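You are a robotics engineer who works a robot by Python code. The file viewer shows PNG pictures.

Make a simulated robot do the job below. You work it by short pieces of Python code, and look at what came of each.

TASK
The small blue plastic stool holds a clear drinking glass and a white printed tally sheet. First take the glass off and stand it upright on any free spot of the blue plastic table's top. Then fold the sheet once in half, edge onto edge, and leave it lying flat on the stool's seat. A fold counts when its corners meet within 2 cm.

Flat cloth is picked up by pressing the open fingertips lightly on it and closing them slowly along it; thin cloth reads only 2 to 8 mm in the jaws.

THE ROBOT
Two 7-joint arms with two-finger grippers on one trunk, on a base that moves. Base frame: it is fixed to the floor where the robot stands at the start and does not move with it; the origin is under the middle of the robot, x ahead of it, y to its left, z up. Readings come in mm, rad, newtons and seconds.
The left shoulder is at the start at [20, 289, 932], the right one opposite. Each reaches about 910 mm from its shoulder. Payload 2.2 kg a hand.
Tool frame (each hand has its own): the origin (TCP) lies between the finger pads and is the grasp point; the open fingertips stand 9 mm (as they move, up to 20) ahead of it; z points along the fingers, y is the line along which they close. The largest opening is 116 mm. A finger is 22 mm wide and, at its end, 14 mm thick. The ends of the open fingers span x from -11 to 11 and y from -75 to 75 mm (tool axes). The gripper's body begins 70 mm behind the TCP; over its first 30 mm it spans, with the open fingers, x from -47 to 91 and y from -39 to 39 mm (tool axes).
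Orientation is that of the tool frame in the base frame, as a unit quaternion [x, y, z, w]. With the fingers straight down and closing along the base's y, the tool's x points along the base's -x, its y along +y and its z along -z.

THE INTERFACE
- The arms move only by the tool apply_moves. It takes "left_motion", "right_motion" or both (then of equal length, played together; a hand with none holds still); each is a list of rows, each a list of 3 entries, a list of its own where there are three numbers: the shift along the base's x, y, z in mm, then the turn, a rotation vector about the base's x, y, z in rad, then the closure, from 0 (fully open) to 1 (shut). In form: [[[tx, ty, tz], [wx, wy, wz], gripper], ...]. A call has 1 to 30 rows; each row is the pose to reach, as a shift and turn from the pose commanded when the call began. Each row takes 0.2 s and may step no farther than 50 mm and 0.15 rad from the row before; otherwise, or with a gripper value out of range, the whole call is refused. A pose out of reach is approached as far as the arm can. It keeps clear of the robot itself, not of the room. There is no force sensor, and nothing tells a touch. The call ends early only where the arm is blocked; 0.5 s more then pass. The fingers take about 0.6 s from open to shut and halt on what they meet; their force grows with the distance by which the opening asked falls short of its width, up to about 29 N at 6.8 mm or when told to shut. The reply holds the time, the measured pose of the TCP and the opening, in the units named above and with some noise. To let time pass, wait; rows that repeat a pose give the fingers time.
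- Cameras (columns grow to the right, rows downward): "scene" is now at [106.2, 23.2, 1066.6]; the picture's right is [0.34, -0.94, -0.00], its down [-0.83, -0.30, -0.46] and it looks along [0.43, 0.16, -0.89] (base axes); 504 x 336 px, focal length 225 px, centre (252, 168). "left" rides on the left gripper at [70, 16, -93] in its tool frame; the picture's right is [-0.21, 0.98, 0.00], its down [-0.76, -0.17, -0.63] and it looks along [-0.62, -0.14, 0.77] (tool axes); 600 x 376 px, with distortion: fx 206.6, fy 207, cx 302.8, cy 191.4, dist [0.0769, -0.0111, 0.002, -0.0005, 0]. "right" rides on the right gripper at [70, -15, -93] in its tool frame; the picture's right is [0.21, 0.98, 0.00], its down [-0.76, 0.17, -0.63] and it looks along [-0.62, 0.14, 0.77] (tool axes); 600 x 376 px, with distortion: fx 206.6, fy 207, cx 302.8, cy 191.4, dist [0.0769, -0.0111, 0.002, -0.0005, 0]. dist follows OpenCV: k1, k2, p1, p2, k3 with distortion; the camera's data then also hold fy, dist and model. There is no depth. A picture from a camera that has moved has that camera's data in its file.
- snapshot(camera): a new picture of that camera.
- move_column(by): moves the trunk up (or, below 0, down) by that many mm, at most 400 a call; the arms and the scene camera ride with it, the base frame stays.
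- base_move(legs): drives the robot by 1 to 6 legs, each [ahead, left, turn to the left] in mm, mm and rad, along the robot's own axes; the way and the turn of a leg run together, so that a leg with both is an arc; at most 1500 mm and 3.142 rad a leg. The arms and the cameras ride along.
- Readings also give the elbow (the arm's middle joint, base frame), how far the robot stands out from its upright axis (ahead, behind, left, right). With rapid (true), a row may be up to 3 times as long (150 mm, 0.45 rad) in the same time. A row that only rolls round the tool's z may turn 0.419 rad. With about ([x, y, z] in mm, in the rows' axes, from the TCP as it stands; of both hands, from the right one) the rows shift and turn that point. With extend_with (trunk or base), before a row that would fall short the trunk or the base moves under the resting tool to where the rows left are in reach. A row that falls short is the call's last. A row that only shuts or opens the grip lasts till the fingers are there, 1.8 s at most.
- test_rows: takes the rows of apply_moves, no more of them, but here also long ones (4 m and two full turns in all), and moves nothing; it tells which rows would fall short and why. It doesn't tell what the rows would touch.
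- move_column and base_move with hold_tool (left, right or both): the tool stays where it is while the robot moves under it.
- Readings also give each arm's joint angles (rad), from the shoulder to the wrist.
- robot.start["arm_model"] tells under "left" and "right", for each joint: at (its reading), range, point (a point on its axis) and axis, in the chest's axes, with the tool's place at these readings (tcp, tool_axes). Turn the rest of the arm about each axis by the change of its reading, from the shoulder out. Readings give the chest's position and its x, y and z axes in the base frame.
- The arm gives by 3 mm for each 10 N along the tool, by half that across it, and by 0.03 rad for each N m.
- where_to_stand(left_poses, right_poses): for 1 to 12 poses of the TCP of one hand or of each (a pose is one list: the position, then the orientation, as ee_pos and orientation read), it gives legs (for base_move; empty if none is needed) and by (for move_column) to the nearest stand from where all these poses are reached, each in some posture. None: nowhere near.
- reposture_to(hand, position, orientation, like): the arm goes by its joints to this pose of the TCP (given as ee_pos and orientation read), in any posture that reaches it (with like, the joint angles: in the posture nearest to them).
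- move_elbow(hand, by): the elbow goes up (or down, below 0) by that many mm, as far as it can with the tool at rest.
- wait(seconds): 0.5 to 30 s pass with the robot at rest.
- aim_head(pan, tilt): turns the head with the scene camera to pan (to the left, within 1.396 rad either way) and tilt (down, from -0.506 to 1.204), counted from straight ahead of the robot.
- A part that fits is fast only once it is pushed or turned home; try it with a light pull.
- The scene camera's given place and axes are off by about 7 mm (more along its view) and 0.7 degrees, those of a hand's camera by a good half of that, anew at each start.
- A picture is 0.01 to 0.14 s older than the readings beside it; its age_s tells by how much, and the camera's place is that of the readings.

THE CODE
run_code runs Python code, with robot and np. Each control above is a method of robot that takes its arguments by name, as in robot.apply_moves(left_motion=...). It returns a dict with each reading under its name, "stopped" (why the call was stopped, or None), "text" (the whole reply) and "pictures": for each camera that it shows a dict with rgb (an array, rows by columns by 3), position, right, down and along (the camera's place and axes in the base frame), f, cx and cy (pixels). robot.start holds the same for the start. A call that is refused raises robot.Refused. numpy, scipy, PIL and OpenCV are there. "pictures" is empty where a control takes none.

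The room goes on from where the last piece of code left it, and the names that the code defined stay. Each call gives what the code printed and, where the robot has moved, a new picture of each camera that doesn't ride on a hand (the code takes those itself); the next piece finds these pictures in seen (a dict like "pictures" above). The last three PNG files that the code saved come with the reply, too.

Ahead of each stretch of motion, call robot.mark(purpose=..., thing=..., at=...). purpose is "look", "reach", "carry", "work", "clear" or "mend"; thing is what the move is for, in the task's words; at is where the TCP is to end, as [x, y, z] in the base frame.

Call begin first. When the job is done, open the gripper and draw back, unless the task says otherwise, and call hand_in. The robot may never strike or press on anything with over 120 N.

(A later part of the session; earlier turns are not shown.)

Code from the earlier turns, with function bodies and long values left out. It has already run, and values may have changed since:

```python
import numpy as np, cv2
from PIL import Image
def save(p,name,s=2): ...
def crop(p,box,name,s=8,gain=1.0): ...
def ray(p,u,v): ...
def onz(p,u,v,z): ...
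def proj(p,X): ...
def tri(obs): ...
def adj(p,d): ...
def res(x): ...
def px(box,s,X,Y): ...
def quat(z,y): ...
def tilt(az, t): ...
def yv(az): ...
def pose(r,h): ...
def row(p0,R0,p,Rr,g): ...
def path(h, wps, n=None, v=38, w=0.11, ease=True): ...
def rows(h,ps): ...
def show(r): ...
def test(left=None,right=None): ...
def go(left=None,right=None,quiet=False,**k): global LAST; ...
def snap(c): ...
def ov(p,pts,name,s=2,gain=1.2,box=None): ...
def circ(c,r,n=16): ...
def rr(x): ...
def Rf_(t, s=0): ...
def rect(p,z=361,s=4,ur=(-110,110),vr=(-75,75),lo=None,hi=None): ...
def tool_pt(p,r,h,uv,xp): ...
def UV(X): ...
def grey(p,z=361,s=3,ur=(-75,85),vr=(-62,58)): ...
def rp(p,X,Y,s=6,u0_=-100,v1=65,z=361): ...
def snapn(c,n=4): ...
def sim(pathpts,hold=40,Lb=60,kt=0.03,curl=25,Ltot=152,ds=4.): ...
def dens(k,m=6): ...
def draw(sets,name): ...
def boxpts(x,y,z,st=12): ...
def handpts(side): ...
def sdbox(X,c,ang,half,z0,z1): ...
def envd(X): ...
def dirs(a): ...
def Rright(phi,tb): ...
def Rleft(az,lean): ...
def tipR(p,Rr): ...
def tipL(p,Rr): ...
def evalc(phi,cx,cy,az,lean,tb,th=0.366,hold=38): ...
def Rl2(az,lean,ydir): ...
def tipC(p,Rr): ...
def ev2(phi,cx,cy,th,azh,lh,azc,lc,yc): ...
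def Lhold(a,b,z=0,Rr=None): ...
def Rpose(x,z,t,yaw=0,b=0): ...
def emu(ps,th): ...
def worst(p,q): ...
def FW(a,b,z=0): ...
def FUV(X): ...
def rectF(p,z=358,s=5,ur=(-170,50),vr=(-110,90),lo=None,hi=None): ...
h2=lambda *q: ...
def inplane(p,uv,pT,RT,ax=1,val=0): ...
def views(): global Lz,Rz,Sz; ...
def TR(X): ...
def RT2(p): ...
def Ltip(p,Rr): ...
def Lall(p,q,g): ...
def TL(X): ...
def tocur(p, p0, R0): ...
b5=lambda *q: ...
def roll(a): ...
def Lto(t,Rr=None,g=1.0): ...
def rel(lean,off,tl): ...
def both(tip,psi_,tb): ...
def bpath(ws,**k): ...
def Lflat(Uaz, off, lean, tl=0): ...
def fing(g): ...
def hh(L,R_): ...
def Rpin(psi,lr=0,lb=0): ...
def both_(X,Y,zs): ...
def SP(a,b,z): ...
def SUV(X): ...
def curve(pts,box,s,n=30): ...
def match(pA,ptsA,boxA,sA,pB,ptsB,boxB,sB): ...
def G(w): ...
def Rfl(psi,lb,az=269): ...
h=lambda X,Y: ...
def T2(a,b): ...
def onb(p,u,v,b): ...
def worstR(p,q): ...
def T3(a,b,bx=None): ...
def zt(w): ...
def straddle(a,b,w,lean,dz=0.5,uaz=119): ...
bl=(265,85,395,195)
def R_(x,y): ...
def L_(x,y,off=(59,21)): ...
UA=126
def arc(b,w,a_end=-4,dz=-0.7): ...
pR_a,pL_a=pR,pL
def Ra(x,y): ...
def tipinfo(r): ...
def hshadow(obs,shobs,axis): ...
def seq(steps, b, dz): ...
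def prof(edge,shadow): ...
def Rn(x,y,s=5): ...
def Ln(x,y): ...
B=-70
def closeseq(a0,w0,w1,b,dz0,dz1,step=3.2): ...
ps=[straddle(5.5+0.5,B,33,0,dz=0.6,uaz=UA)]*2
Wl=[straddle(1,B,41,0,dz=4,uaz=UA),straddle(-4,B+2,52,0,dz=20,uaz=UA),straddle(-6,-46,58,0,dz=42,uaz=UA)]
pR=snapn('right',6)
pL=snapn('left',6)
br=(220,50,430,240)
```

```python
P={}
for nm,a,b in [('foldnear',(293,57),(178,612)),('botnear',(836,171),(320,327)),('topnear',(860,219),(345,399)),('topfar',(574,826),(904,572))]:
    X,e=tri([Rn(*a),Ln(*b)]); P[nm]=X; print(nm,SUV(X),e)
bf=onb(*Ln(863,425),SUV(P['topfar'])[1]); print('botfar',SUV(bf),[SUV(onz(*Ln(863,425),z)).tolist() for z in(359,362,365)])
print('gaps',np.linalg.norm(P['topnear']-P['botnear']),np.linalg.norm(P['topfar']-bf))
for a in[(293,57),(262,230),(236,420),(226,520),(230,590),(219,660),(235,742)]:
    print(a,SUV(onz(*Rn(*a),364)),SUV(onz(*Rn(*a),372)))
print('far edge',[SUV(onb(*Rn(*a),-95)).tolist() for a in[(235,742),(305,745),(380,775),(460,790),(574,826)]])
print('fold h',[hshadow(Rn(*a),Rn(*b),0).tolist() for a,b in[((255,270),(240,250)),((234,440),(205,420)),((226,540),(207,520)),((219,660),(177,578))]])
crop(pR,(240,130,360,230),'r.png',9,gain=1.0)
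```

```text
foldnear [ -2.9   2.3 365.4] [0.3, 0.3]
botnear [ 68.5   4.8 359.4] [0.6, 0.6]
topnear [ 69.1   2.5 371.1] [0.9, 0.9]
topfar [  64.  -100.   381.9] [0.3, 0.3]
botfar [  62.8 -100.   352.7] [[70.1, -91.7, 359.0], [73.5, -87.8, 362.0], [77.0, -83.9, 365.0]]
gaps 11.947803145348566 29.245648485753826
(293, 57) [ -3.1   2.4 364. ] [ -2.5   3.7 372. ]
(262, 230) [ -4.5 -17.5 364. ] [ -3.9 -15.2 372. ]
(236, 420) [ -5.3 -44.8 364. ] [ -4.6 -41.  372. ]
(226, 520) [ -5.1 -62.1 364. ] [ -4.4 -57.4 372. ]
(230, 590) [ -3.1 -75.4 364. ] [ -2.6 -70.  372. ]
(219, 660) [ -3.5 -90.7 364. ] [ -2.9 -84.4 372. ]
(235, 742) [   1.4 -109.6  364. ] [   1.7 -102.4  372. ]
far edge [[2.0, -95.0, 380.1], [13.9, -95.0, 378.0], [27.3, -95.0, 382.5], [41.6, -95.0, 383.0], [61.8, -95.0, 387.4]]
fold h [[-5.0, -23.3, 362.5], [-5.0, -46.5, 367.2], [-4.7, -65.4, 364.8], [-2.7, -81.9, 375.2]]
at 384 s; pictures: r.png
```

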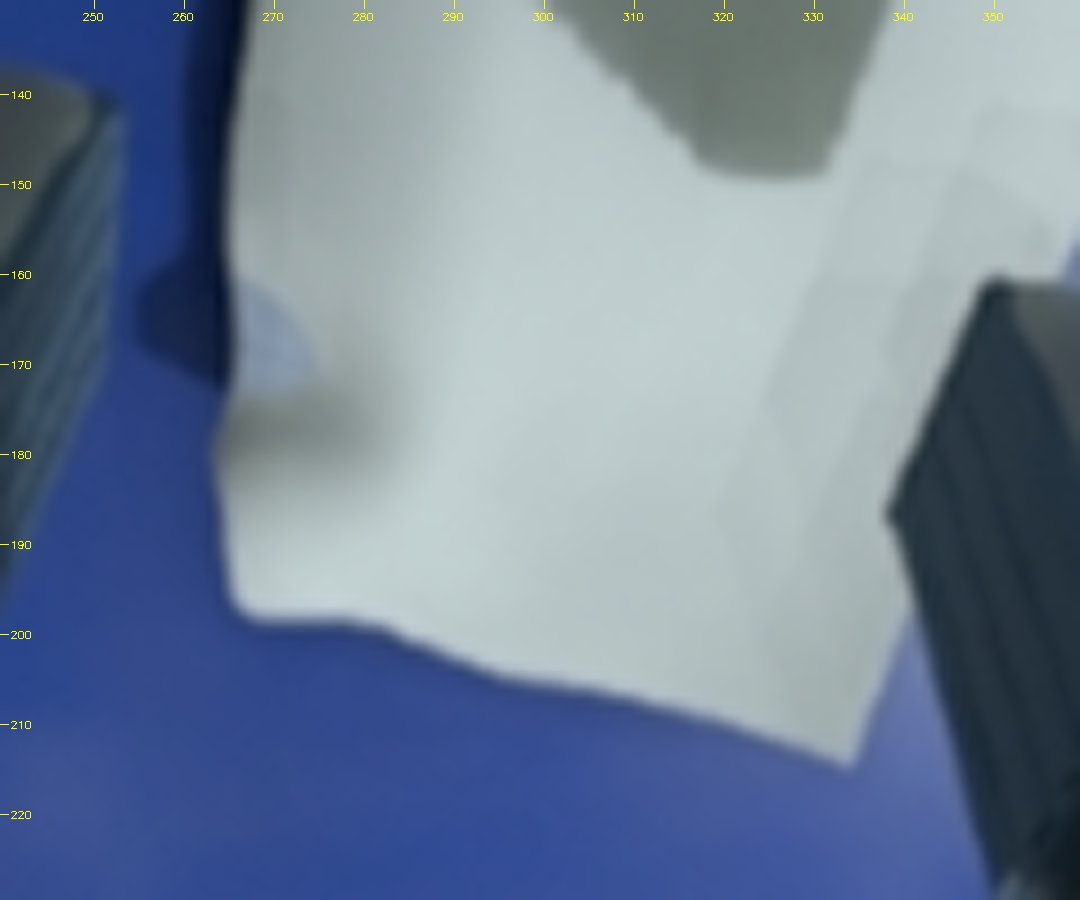

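```python
Wd=[straddle(5,-76,22,0,dz=36,uaz=UA),straddle(8,-85,4,0,dz=22,uaz=UA),straddle(8,-85,4,0,dz=-1.0,uaz=UA)]
print([w[0].round(1) for w in Wd])
robot.mark(purpose='work',thing='tally sheet',at=Wd[-1][0].round().tolist())
ps=path('right',Wd,v=7,w=0.05)
r=go(right=ps)
pR=snapn('right',6); pL=snapn('left',6)
br=(220,0,500,240)
crop(pR,br,'r.png',4); crop(pL,bl,'l.png',8)
```

```text
[array([ 629.1, -118.8,  416.1]), array([ 640. , -118.4,  400.8]), array([ 640. , -118.4,  377.8])]
t 387.4 stopped None
left [455.4, -89.4, 462.1] [0.151, 0.947, -0.041, 0.279] open 38.3 cmd [455. -88. 462.] J [1.422, -0.188, 1.058, 1.581, 0.75, 1.094, -1.426] elbow [358.1, 243.5, 791.1]
right [640.5, -118.3, 380.7] [-0.311, 0.951, -0.003, 0.002] open 5.1 cmd [ 640.  -118.4  377.8] J [1.367, 0.267, 1.026, 0.986, -1.408, -0.963, 0.225] elbow [429.1, -306.1, 768.4]
chest [23.5, 3.5, 865.4] [18.3, 4.2, 0.123] [1.0, 491.0]
at 387 s; pictures: scene, r.png, l.png
```

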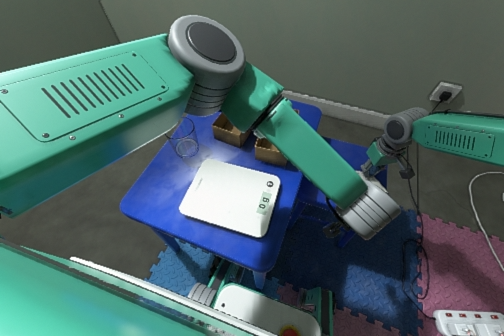

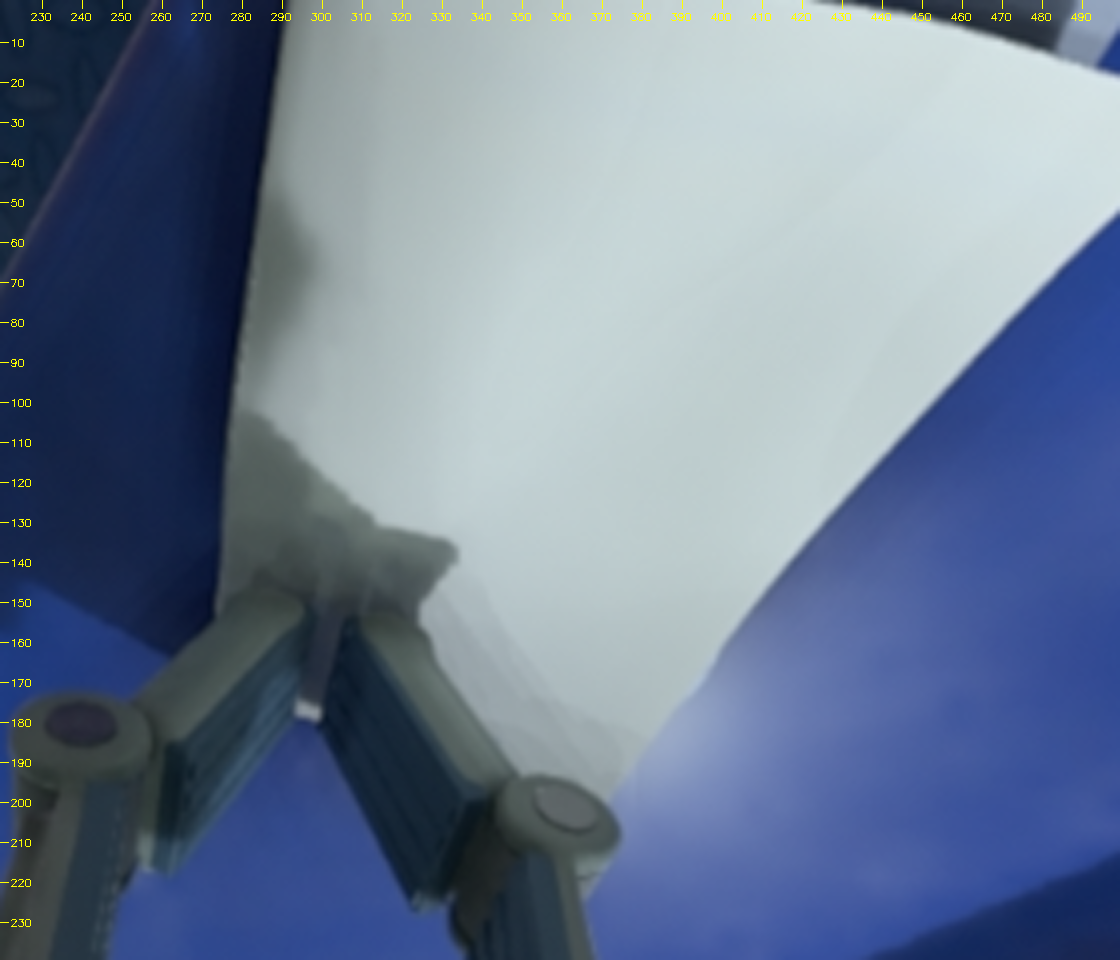

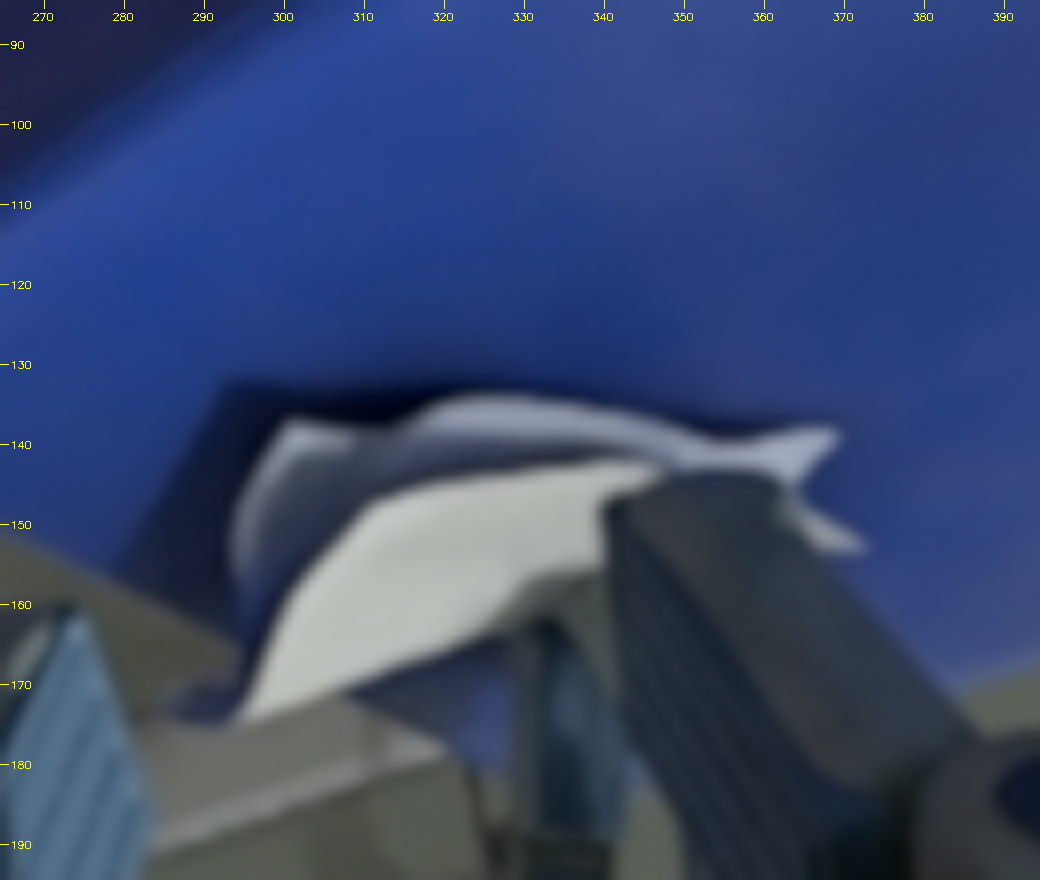

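```python
def crop2(p,box,name,s,lo,hi):
    a=np.asarray(p['rgb']).astype(np.float32)[box[1]:box[3],box[0]:box[2]]
    a=np.clip((a-lo)/(hi-lo),0,1)**0.7*255
    Image.fromarray(cv2.resize(a.astype(np.uint8),None,fx=s,fy=s,interpolation=cv2.INTER_CUBIC)).save(name)
crop2(pR_a,(245,90,375,140),'a.png',9,0,90)
pL=snapn('left',12)
crop2(pL,(275,125,345,185),'b.png',15,20,150)
print(SUV(pL['position']))
```

```text
[239.4  99.9 505.6]
at 387 s; pictures: a.png, b.png
```

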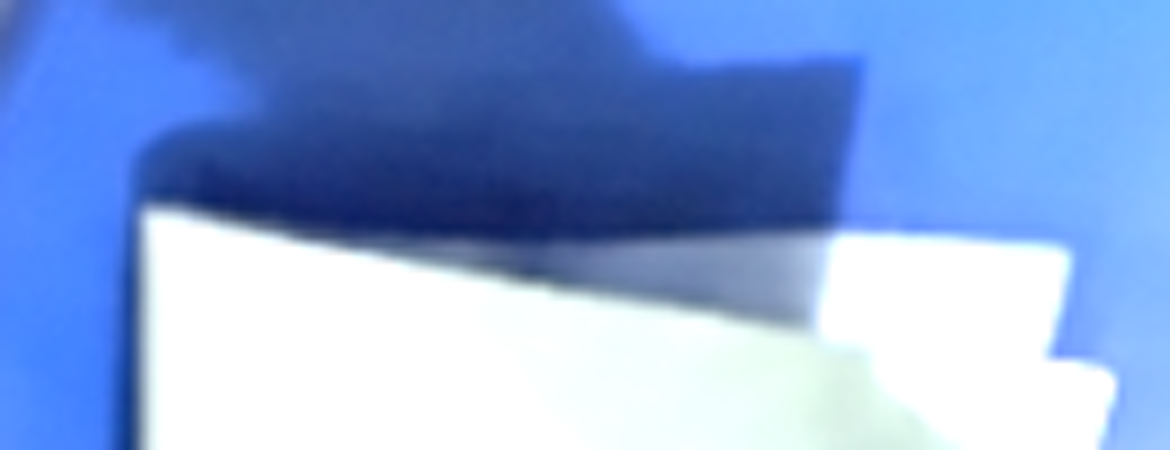

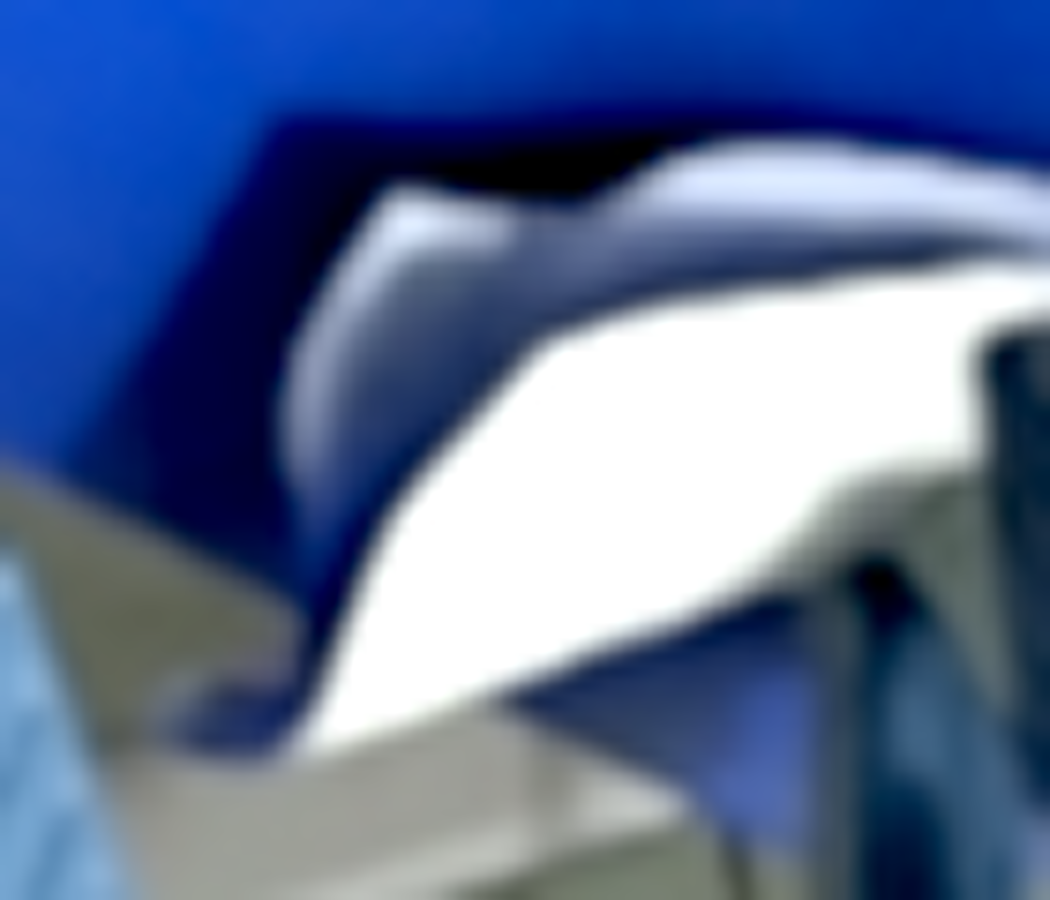

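```python
Wl=[straddle(8,-85,4,0,dz=14,uaz=UA),straddle(4,-80,20,0,dz=30,uaz=UA),straddle(-7,-70,68,0,dz=38,uaz=UA)]
robot.mark(purpose='reach',thing='tally sheet',at=Wl[-1][0].round().tolist())
r=go(right=path('right',Wl,n=8))
pR=snapn('right',6); pL=snapn('left',6)
br=(230,10,450,210)
crop(pR,br,'r.png',5); crop(pL,bl,'l.png',8)
```

```text
t 389.4 stopped None
left [455.5, -89.4, 461.8] [0.151, 0.948, -0.041, 0.278] open 38.3 cmd [455. -88. 462.] J [1.428, -0.187, 1.061, 1.587, 0.754, 1.098, -1.426] elbow [358.1, 243.5, 791.1]
right [617.7, -114.8, 417.3] [-0.311, 0.951, -0.001, 0.002] open 67.8 cmd [ 617.8 -113.4  416.3] J [1.468, 0.339, 1.011, 1.215, -1.457, -0.977, 0.368] elbow [433.8, -331.4, 803.8]
chest [23.7, 2.3, 863.3] [18.3, 4.2, 0.123] [1.0, 491.0]
at 389 s; pictures: scene, r.png, l.png
```

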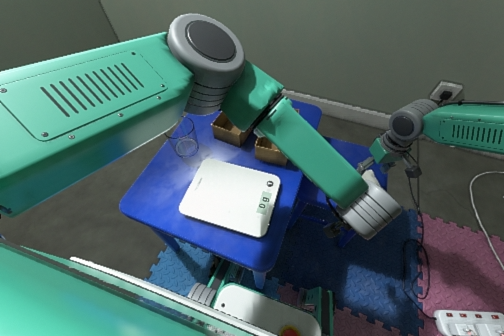

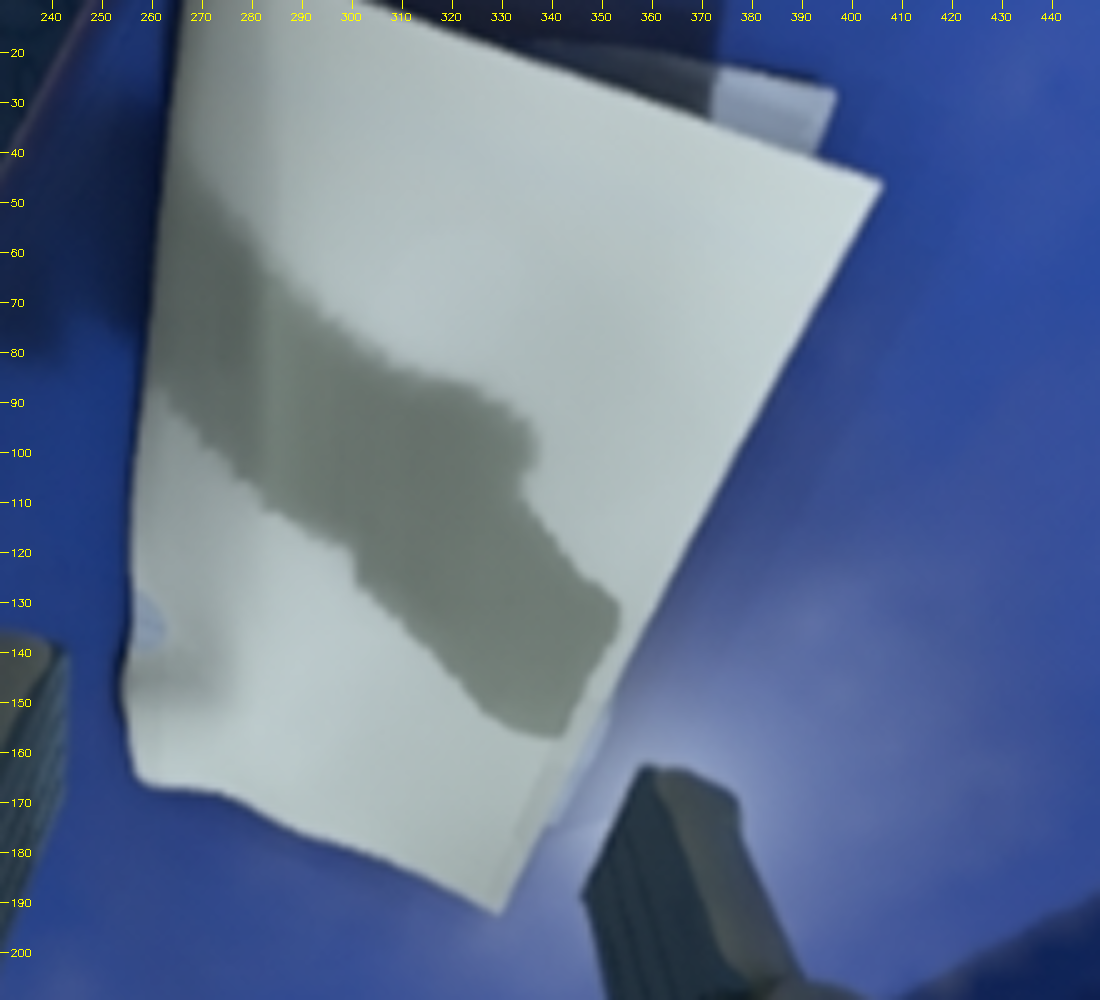

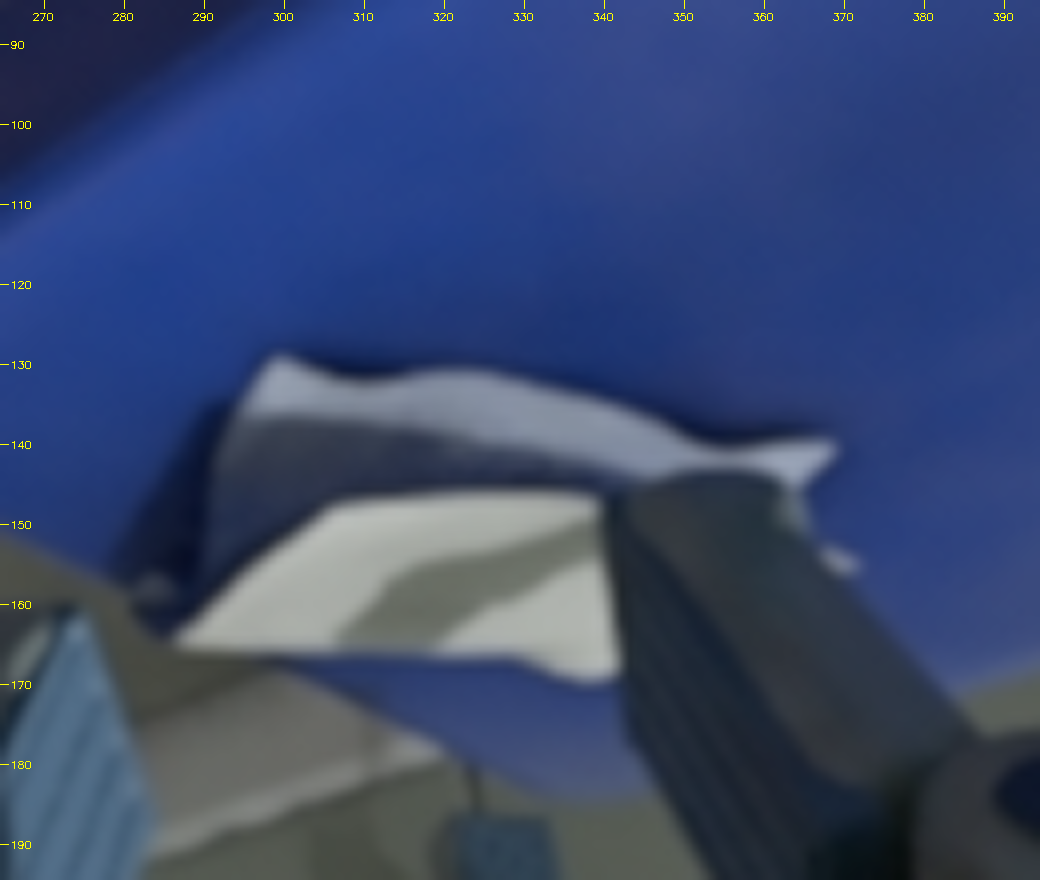

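```python
P={}
for nm,a,b in [('botnear',(837,91),(280,354)),('topnear',(885,184),(332,505)),('topfar',(501,914),(860,567)),('botfar',(553,826),(839,441))]:
    X,e=tri([Rn(*a),Ln(*b)]); P[nm]=X; print(nm,SUV(X),e,X)
print('gaps',np.linalg.norm(P['topnear']-P['botnear']),np.linalg.norm(P['topfar']-P['botfar']))
for a in[(180,5),(152,280),(135,480),(133,610),(121,685),(140,782)]:
    print(a,SUV(onz(*Rn(*a),362)),SUV(onz(*Rn(*a),372)))
print('far edge',[SUV(onb(*Rn(*a),-96)).tolist() for a in[(140,782),(220,795),(300,834),(400,865),(501,914)]])
crop(pR,(200,0,450,210),'r.png',4,gain=1.3)
```

```text
botnear [ 62.5   8.1 360.1] [1.0, 1.0] [ 533.8 -130.6  360.1]
topnear [ 62.4   2.3 383.5] [1.5, 1.5] [ 538.5 -127.3  383.5]
topfar [ 56.6 -99.  377. ] [0.6, 0.6] [623.9 -72.5 377. ]
botfar [ 65.3 -91.5 359.4] [0.7, 0.7] [612.7 -69.8 359.4]
gaps 24.09439768908946 21.035446275275437
(180, 5) [ -7.8  -1.2 362. ] [ -6.4  -1.  372. ]
(152, 280) [ -8.9 -25.8 362. ] [ -7.4 -23.9 372. ]
(135, 480) [ -9.4 -49.2 362. ] [ -7.9 -45.7 372. ]
(133, 610) [ -8.4 -67.7 362. ] [ -7.  -62.9 372. ]
(121, 685) [ -9.3 -80.3 362. ] [ -7.9 -74.7 372. ]
(140, 782) [ -5.1 -97.4 362. ] [ -3.9 -90.6 372. ]
far edge [[-4.9, -96.0, 364.0], [8.2, -96.0, 363.4], [22.1, -96.0, 370.3], [38.9, -96.0, 373.8], [55.2, -96.0, 381.9]]
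at 389 s; pictures: r.png
```

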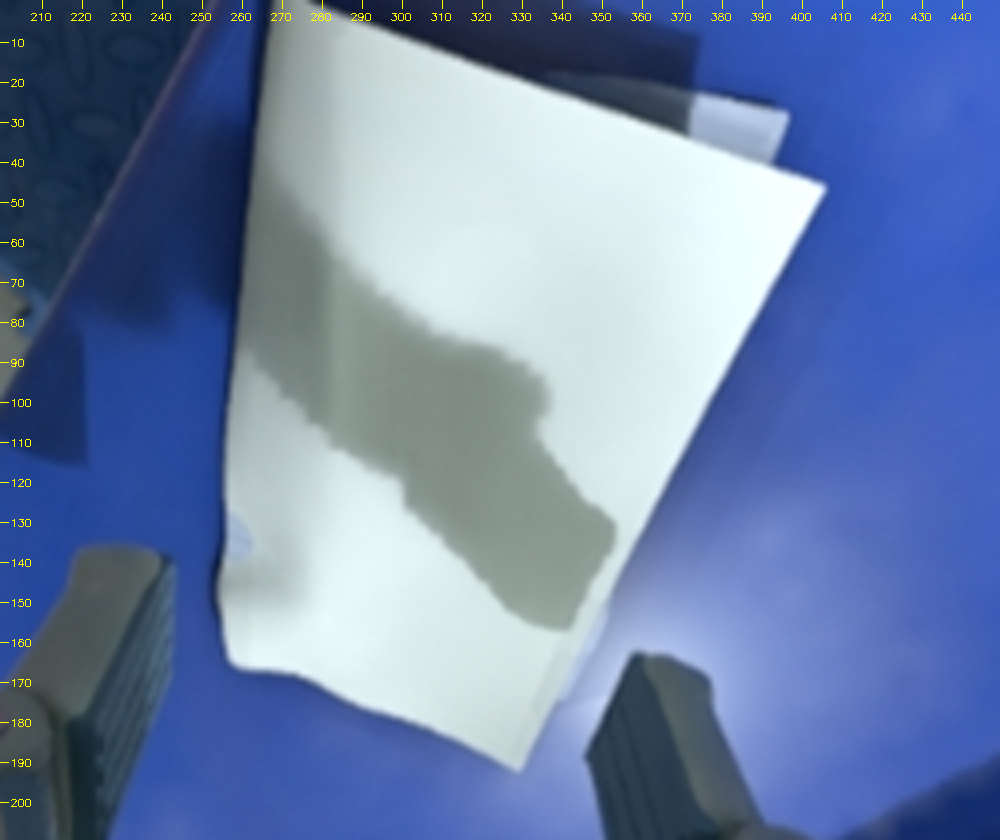

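```python
B=-50
Wd=[straddle(-11,B-4,57,0,dz=28,uaz=UA),straddle(-11,B,56,0,dz=14,uaz=UA),straddle(-11,B,56,0,dz=0.3,uaz=UA)]
ps=path('right',Wd,v=8,w=0.05)
ps+=[straddle(a,B,56,0,dz=0.3,uaz=UA) for a in(-10,-6,-1,3,5)]
robot.mark(purpose='work',thing='tally sheet',at=ps[-1][0].round().tolist())
r=go(right=ps)
pR=snapn('right',6); pL=snapn('left',6)
br=(200,20,480,260)
crop(pR,br,'r.png',4); crop(pL,bl,'l.png',8)
```

```text
t 392.5 stopped None
left [455.4, -89.5, 461.8] [0.151, 0.948, -0.041, 0.278] open 38.3 cmd [455. -88. 462.] J [1.426, -0.188, 1.059, 1.585, 0.752, 1.096, -1.426] elbow [358.1, 243.5, 791.1]
right [597.6, -123.2, 379.5] [-0.311, 0.951, -0.002, 0.001] open 56.3 cmd [ 598.1 -120.3  379.8] J [1.419, 0.342, 0.976, 1.227, -1.497, -0.916, 0.403] elbow [427.2, -332.0, 788.4]
chest [23.1, 3.0, 864.1] [18.3, 4.2, 0.123] [1.0, 491.0]
at 393 s; pictures: scene, r.png, l.png
```

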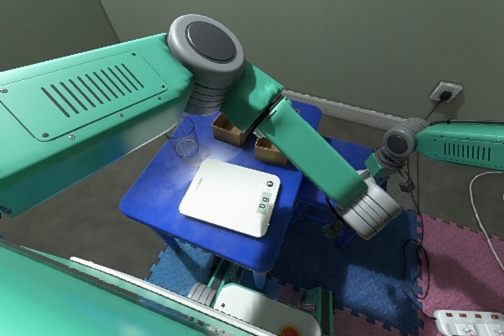

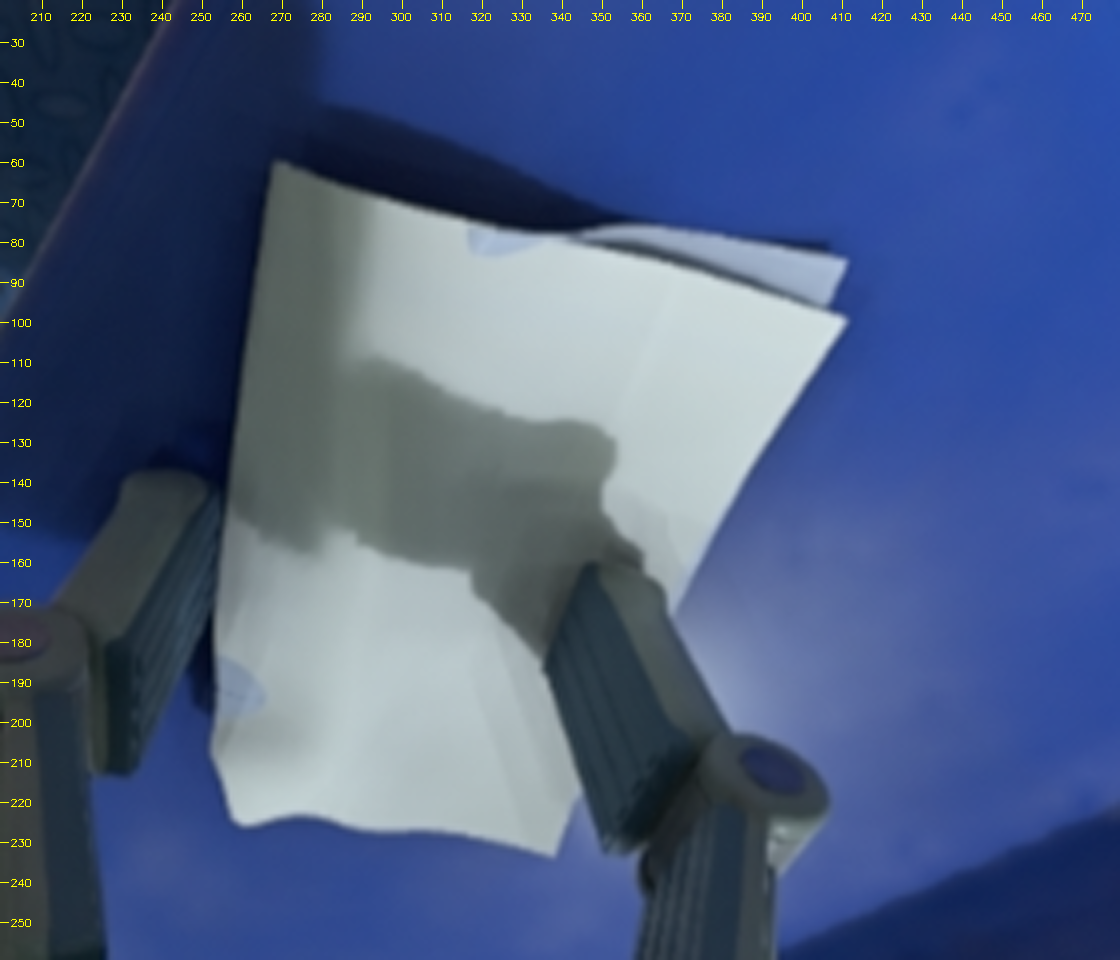

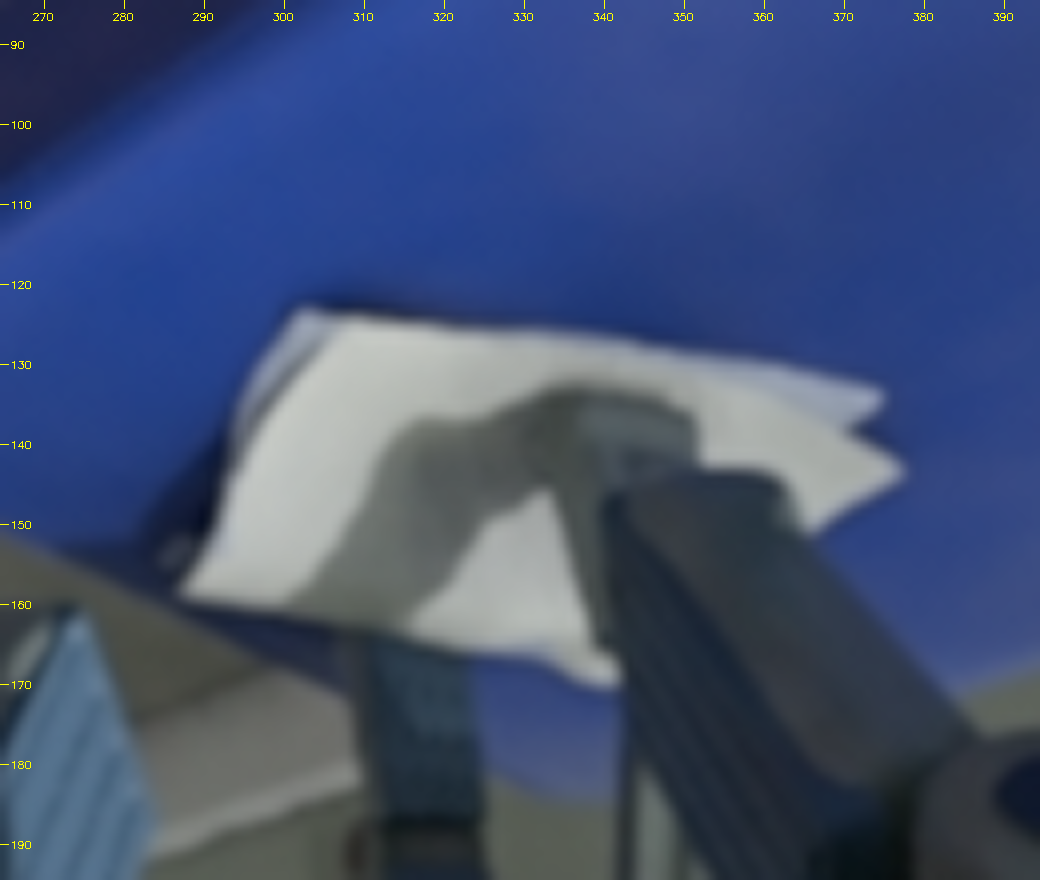

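```python
ps=seq([(5,52.5),(5,49),(5,45.5),(5,42.5)],B,0.4)
robot.mark(purpose='work',thing='tally sheet',at=ps[-1][0].round().tolist())
r=go(right=ps)
pR=snapn('right',6); pL=snapn('left',6)
crop(pR,br,'r.png',4); crop(pL,bl,'l.png',8)
```

```text
t 398.8 stopped None
left [455.4, -89.4, 461.9] [0.151, 0.948, -0.041, 0.278] open 38.3 cmd [455. -88. 462.] J [1.426, -0.188, 1.059, 1.583, 0.752, 1.096, -1.428] elbow [358.1, 243.5, 791.1]
right [602.9, -126.3, 381.6] [-0.31, 0.951, 0.001, -0.002] open 43.0 cmd [ 602.1 -125.8  380.6] J [1.415, 0.347, 0.981, 1.21, -1.477, -0.918, 0.37] elbow [432.4, -338.4, 785.6]
chest [23.0, 3.1, 864.1] [18.3, 4.2, 0.123] [1.0, 491.0]
at 399 s; pictures: scene, r.png, l.png
```

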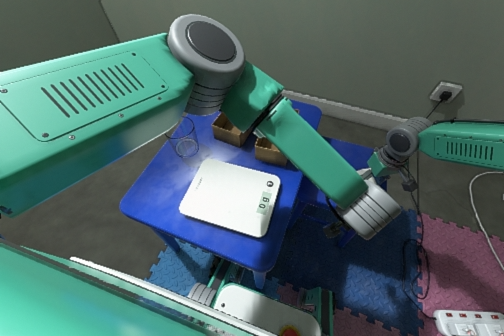

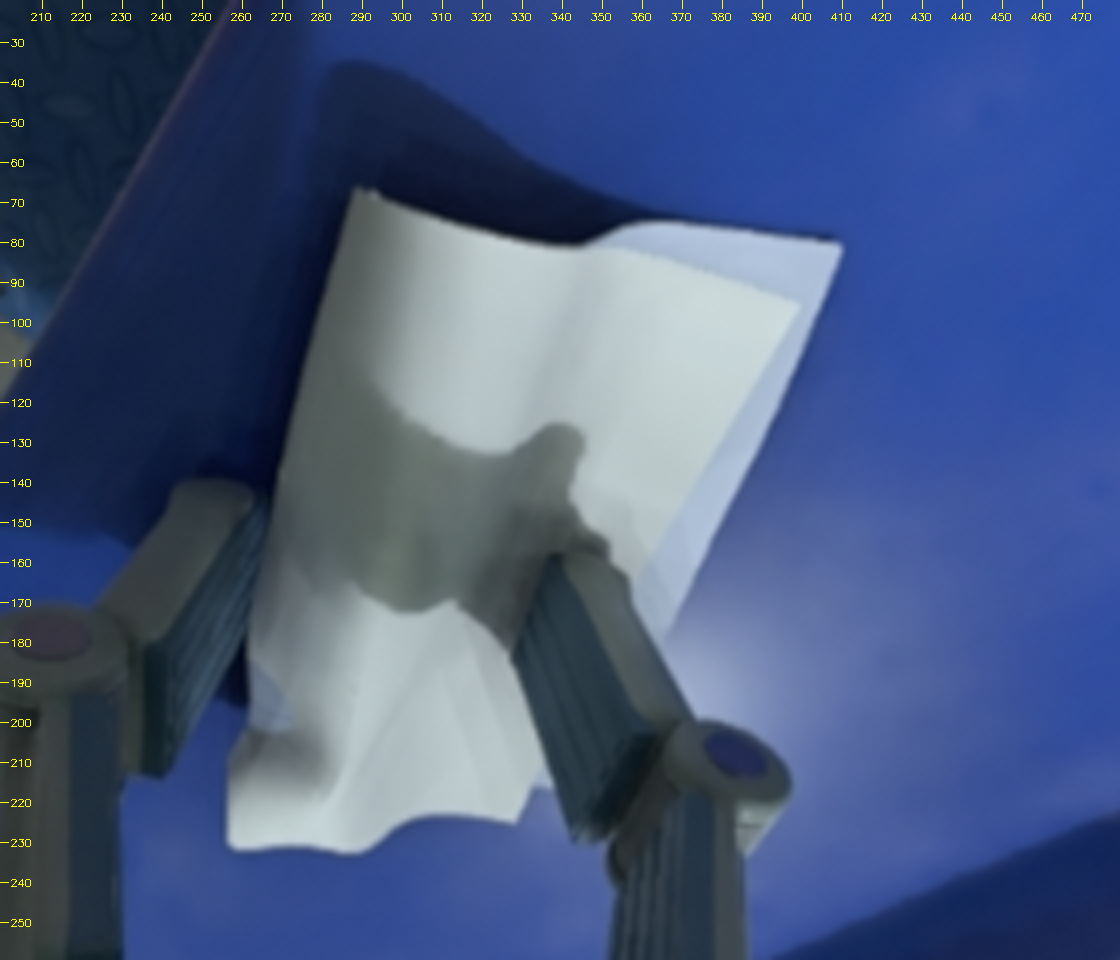

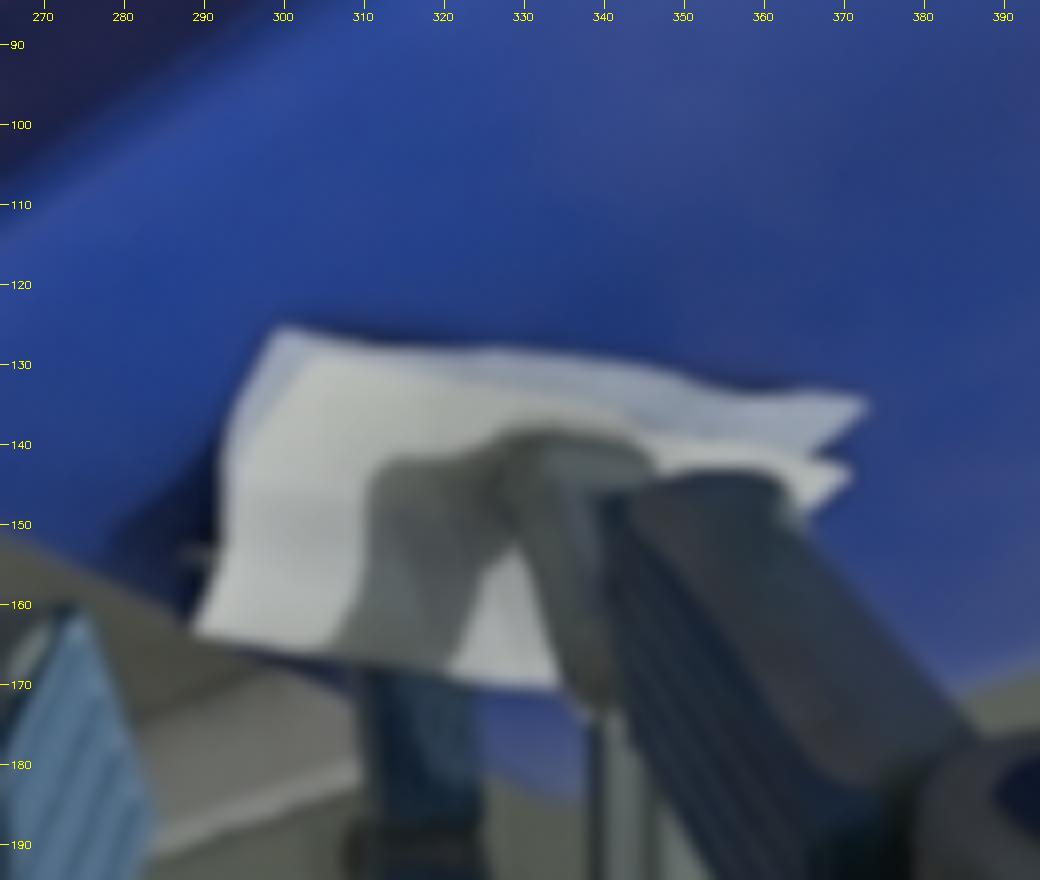

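```python
ps=seq([(5,39.3)],B,0.4)
robot.mark(purpose='work',thing='tally sheet',at=ps[-1][0].round().tolist())
r=go(right=ps,quiet=True)
p1=snapn('right',3)
robot.wait(seconds=4)
p2=snapn('right',3)
crop(p1,br,'a.png',3); crop(p2,br,'b.png',3)
Image.fromarray(np.hstack([np.array(Image.open('a.png')),np.array(Image.open('b.png'))])).save('ab.png')
Wl=[straddle(2,B,46,0,dz=4,uaz=UA),straddle(-2,B+1,54,0,dz=20,uaz=UA),straddle(-3,-44,58,0,dz=42,uaz=UA)]
robot.mark(purpose='clear',thing='tally sheet',at=Wl[-1][0].round().tolist())
r=go(right=path('right',Wl,v=9,w=0.05))
pR=snapn('right',6); pL=snapn('left',6)
br=(220,40,430,230)
crop(pR,br,'r.png',5); crop(pL,bl,'l.png',8)
```

```text
t 406.4 stopped None
left [455.5, -89.5, 461.8] [0.151, 0.948, -0.041, 0.278] open 38.3 cmd [455. -88. 462.] J [1.422, -0.188, 1.058, 1.581, 0.75, 1.094, -1.426] elbow [357.4, 241.0, 790.9]
right [597.1, -130.6, 421.6] [-0.311, 0.95, 0.001, 0.001] open 58.5 cmd [ 597.4 -129.5  421.3] J [1.499, 0.403, 0.979, 1.339, -1.494, -0.948, 0.428] elbow [430.0, -356.8, 817.2]
chest [23.3, 2.2, 866.1] [18.3, 4.2, 0.123] [1.0, 491.0]
at 406 s; pictures: scene, ab.png, r.png, l.png
```

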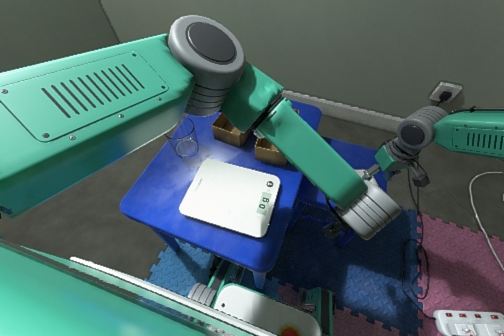

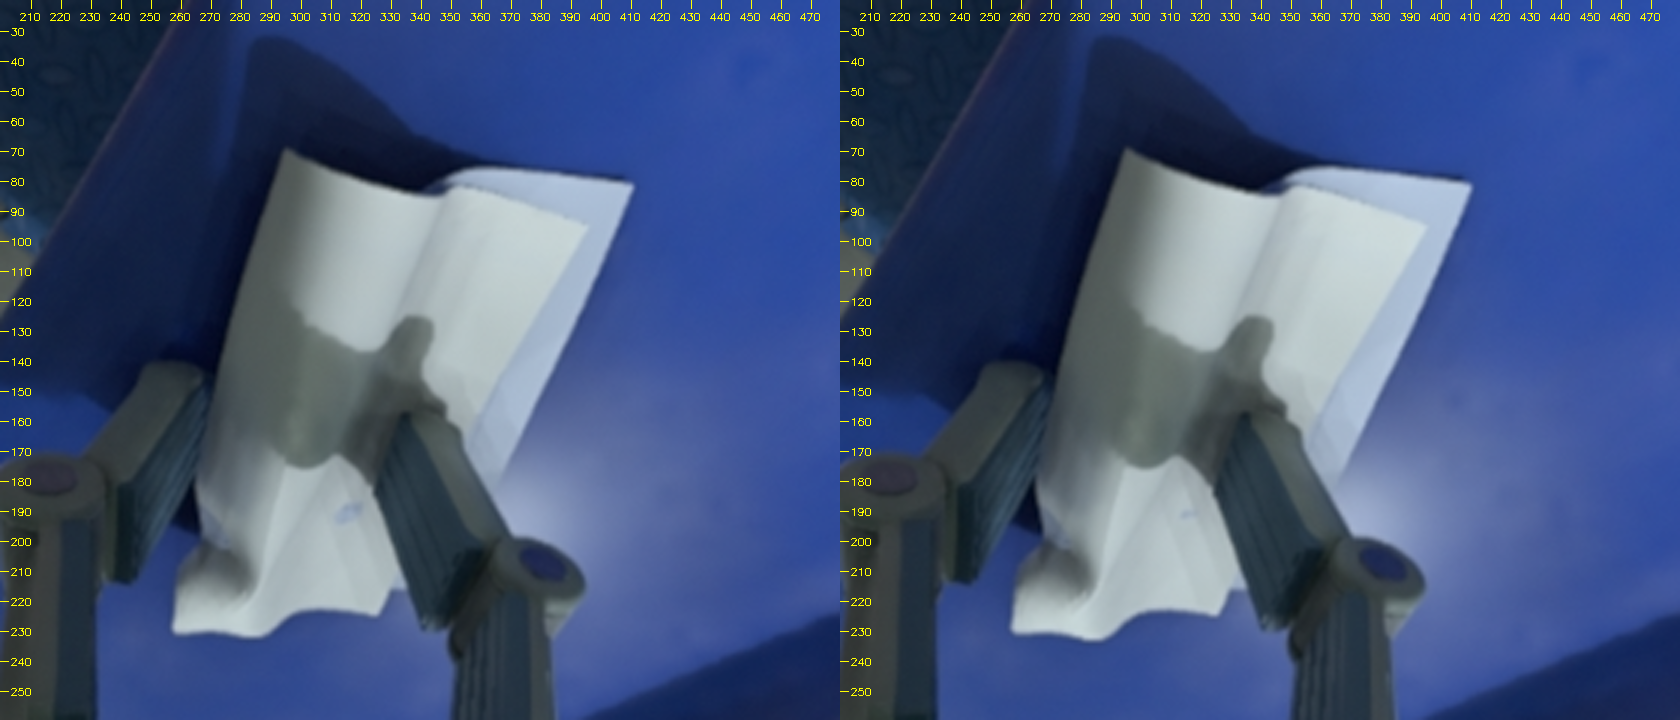

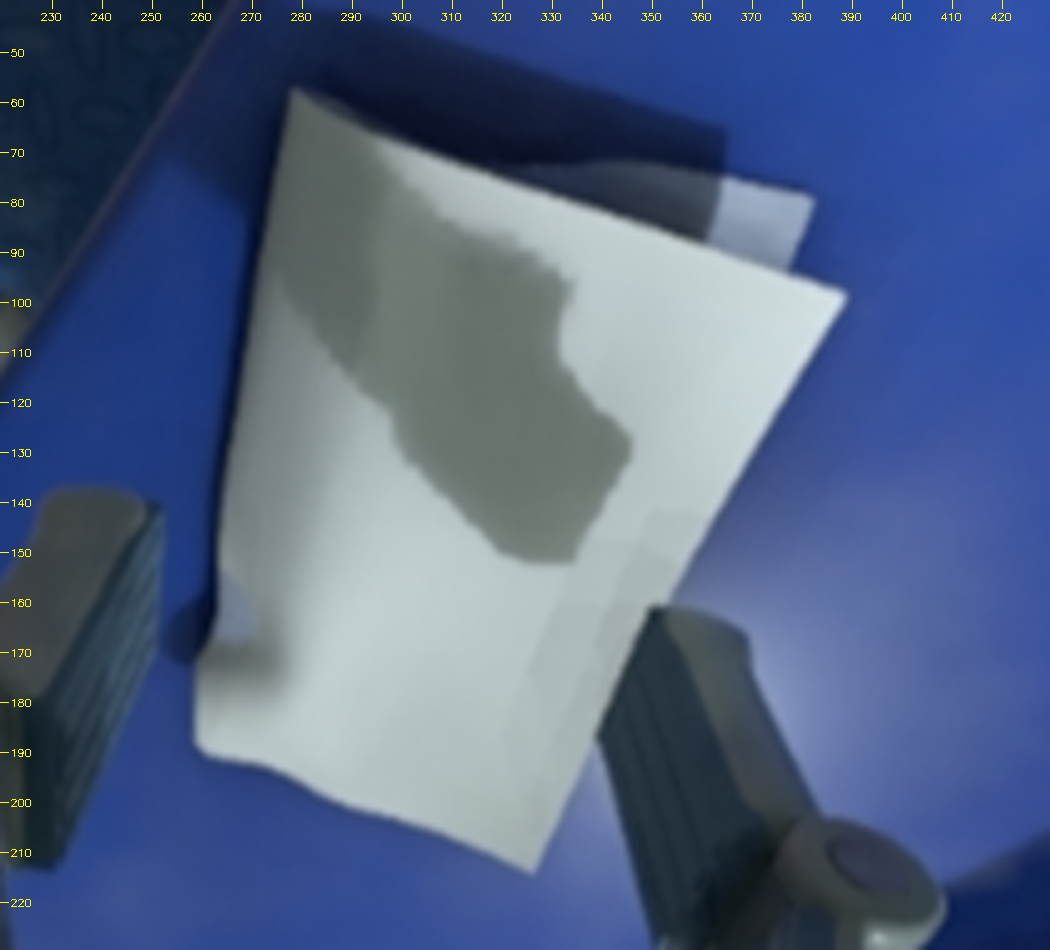

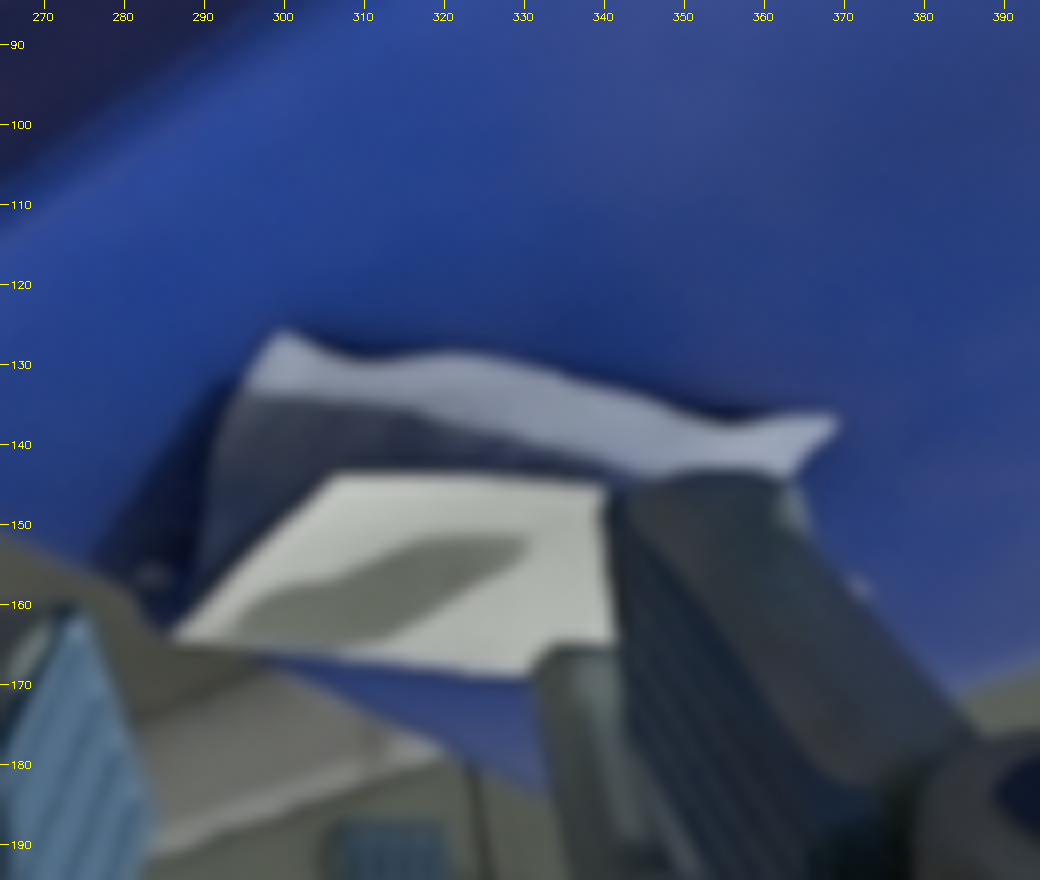

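```python
P={}
for nm,a,b in [('foldnear',(293,88),(135,600)),('crest',(380,137),(175,637)),('botnear',(815,200),(284,330)),('topnear',(849,294),(333,477)),('topfar',(535,876),(874,595))]:
    X,e=tri([Rn(*a),Ln(*b)]); P[nm]=X; print(nm,SUV(X),e,X)
print('botfar',[SUV(onz(*Ln(841,420),z)).tolist() for z in(359,362)])
for a in[(293,88),(262,260),(235,430),(219,560),(215,620),(198,670),(196,745)]:
    print(a,SUV(onz(*Rn(*a),361)),SUV(onz(*Rn(*a),372)))
print('far edge',[SUV(onb(*Rn(*a),-95)).tolist() for a in[(200,750),(270,768),(340,802),(430,828),(535,876)]])
print('near edge',prof([(293,88),(335,112),(380,137),(460,163),(560,196),(700,243),(849,294)],[(280,10),(330,10),(400,25),(500,55),(600,88),(727,128)]) if False else '')
crop2(pR,(245,35,345,195),'a.png',7,20,220)
```

```text
foldnear [ -2.    7.9 364.4] [1.9, 1.9] [ 571.9 -182.7  364.4]
crest [  9.3   6.6 377.2] [1.1, 1.1] [ 566.3 -172.8  377.2]
botnear [ 66.7   8.9 359.6] [1.2, 1.2] [ 530.7 -127.7  359.6]
topnear [ 66.5   3.9 382.2] [1.5, 1.5] [ 534.8 -124.9  382.2]
topfar [ 58.6 -98.4 383.7] [0.7, 0.7] [622.2 -71.2 383.7]
botfar [[70.2, -87.0, 359.0], [73.6, -83.2, 362.0]]
(293, 88) [ -1.7   5.5 361. ] [ -1.    7.1 372. ]
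(262, 260) [ -3.3 -14.4 361. ] [ -2.4 -11.4 372. ]
(235, 430) [ -4.5 -38.7 361. ] [ -3.6 -33.9 372. ]
(219, 560) [ -4.9 -61.2 361. ] [ -3.9 -54.8 372. ]
(215, 620) [ -4.4 -72.9 361. ] [ -3.5 -65.7 372. ]
(198, 670) [ -6.4 -84.  361. ] [ -5.3 -76.  372. ]
(196, 745) [  -5.3 -101.3  361. ] [ -4.3 -92.1 372. ]
far edge [[-3.7, -95.0, 369.7], [9.0, -95.0, 371.5], [22.2, -95.0, 377.5], [38.5, -95.0, 380.4], [57.2, -95.0, 388.2]]
near edge
at 406 s; pictures: a.png
```

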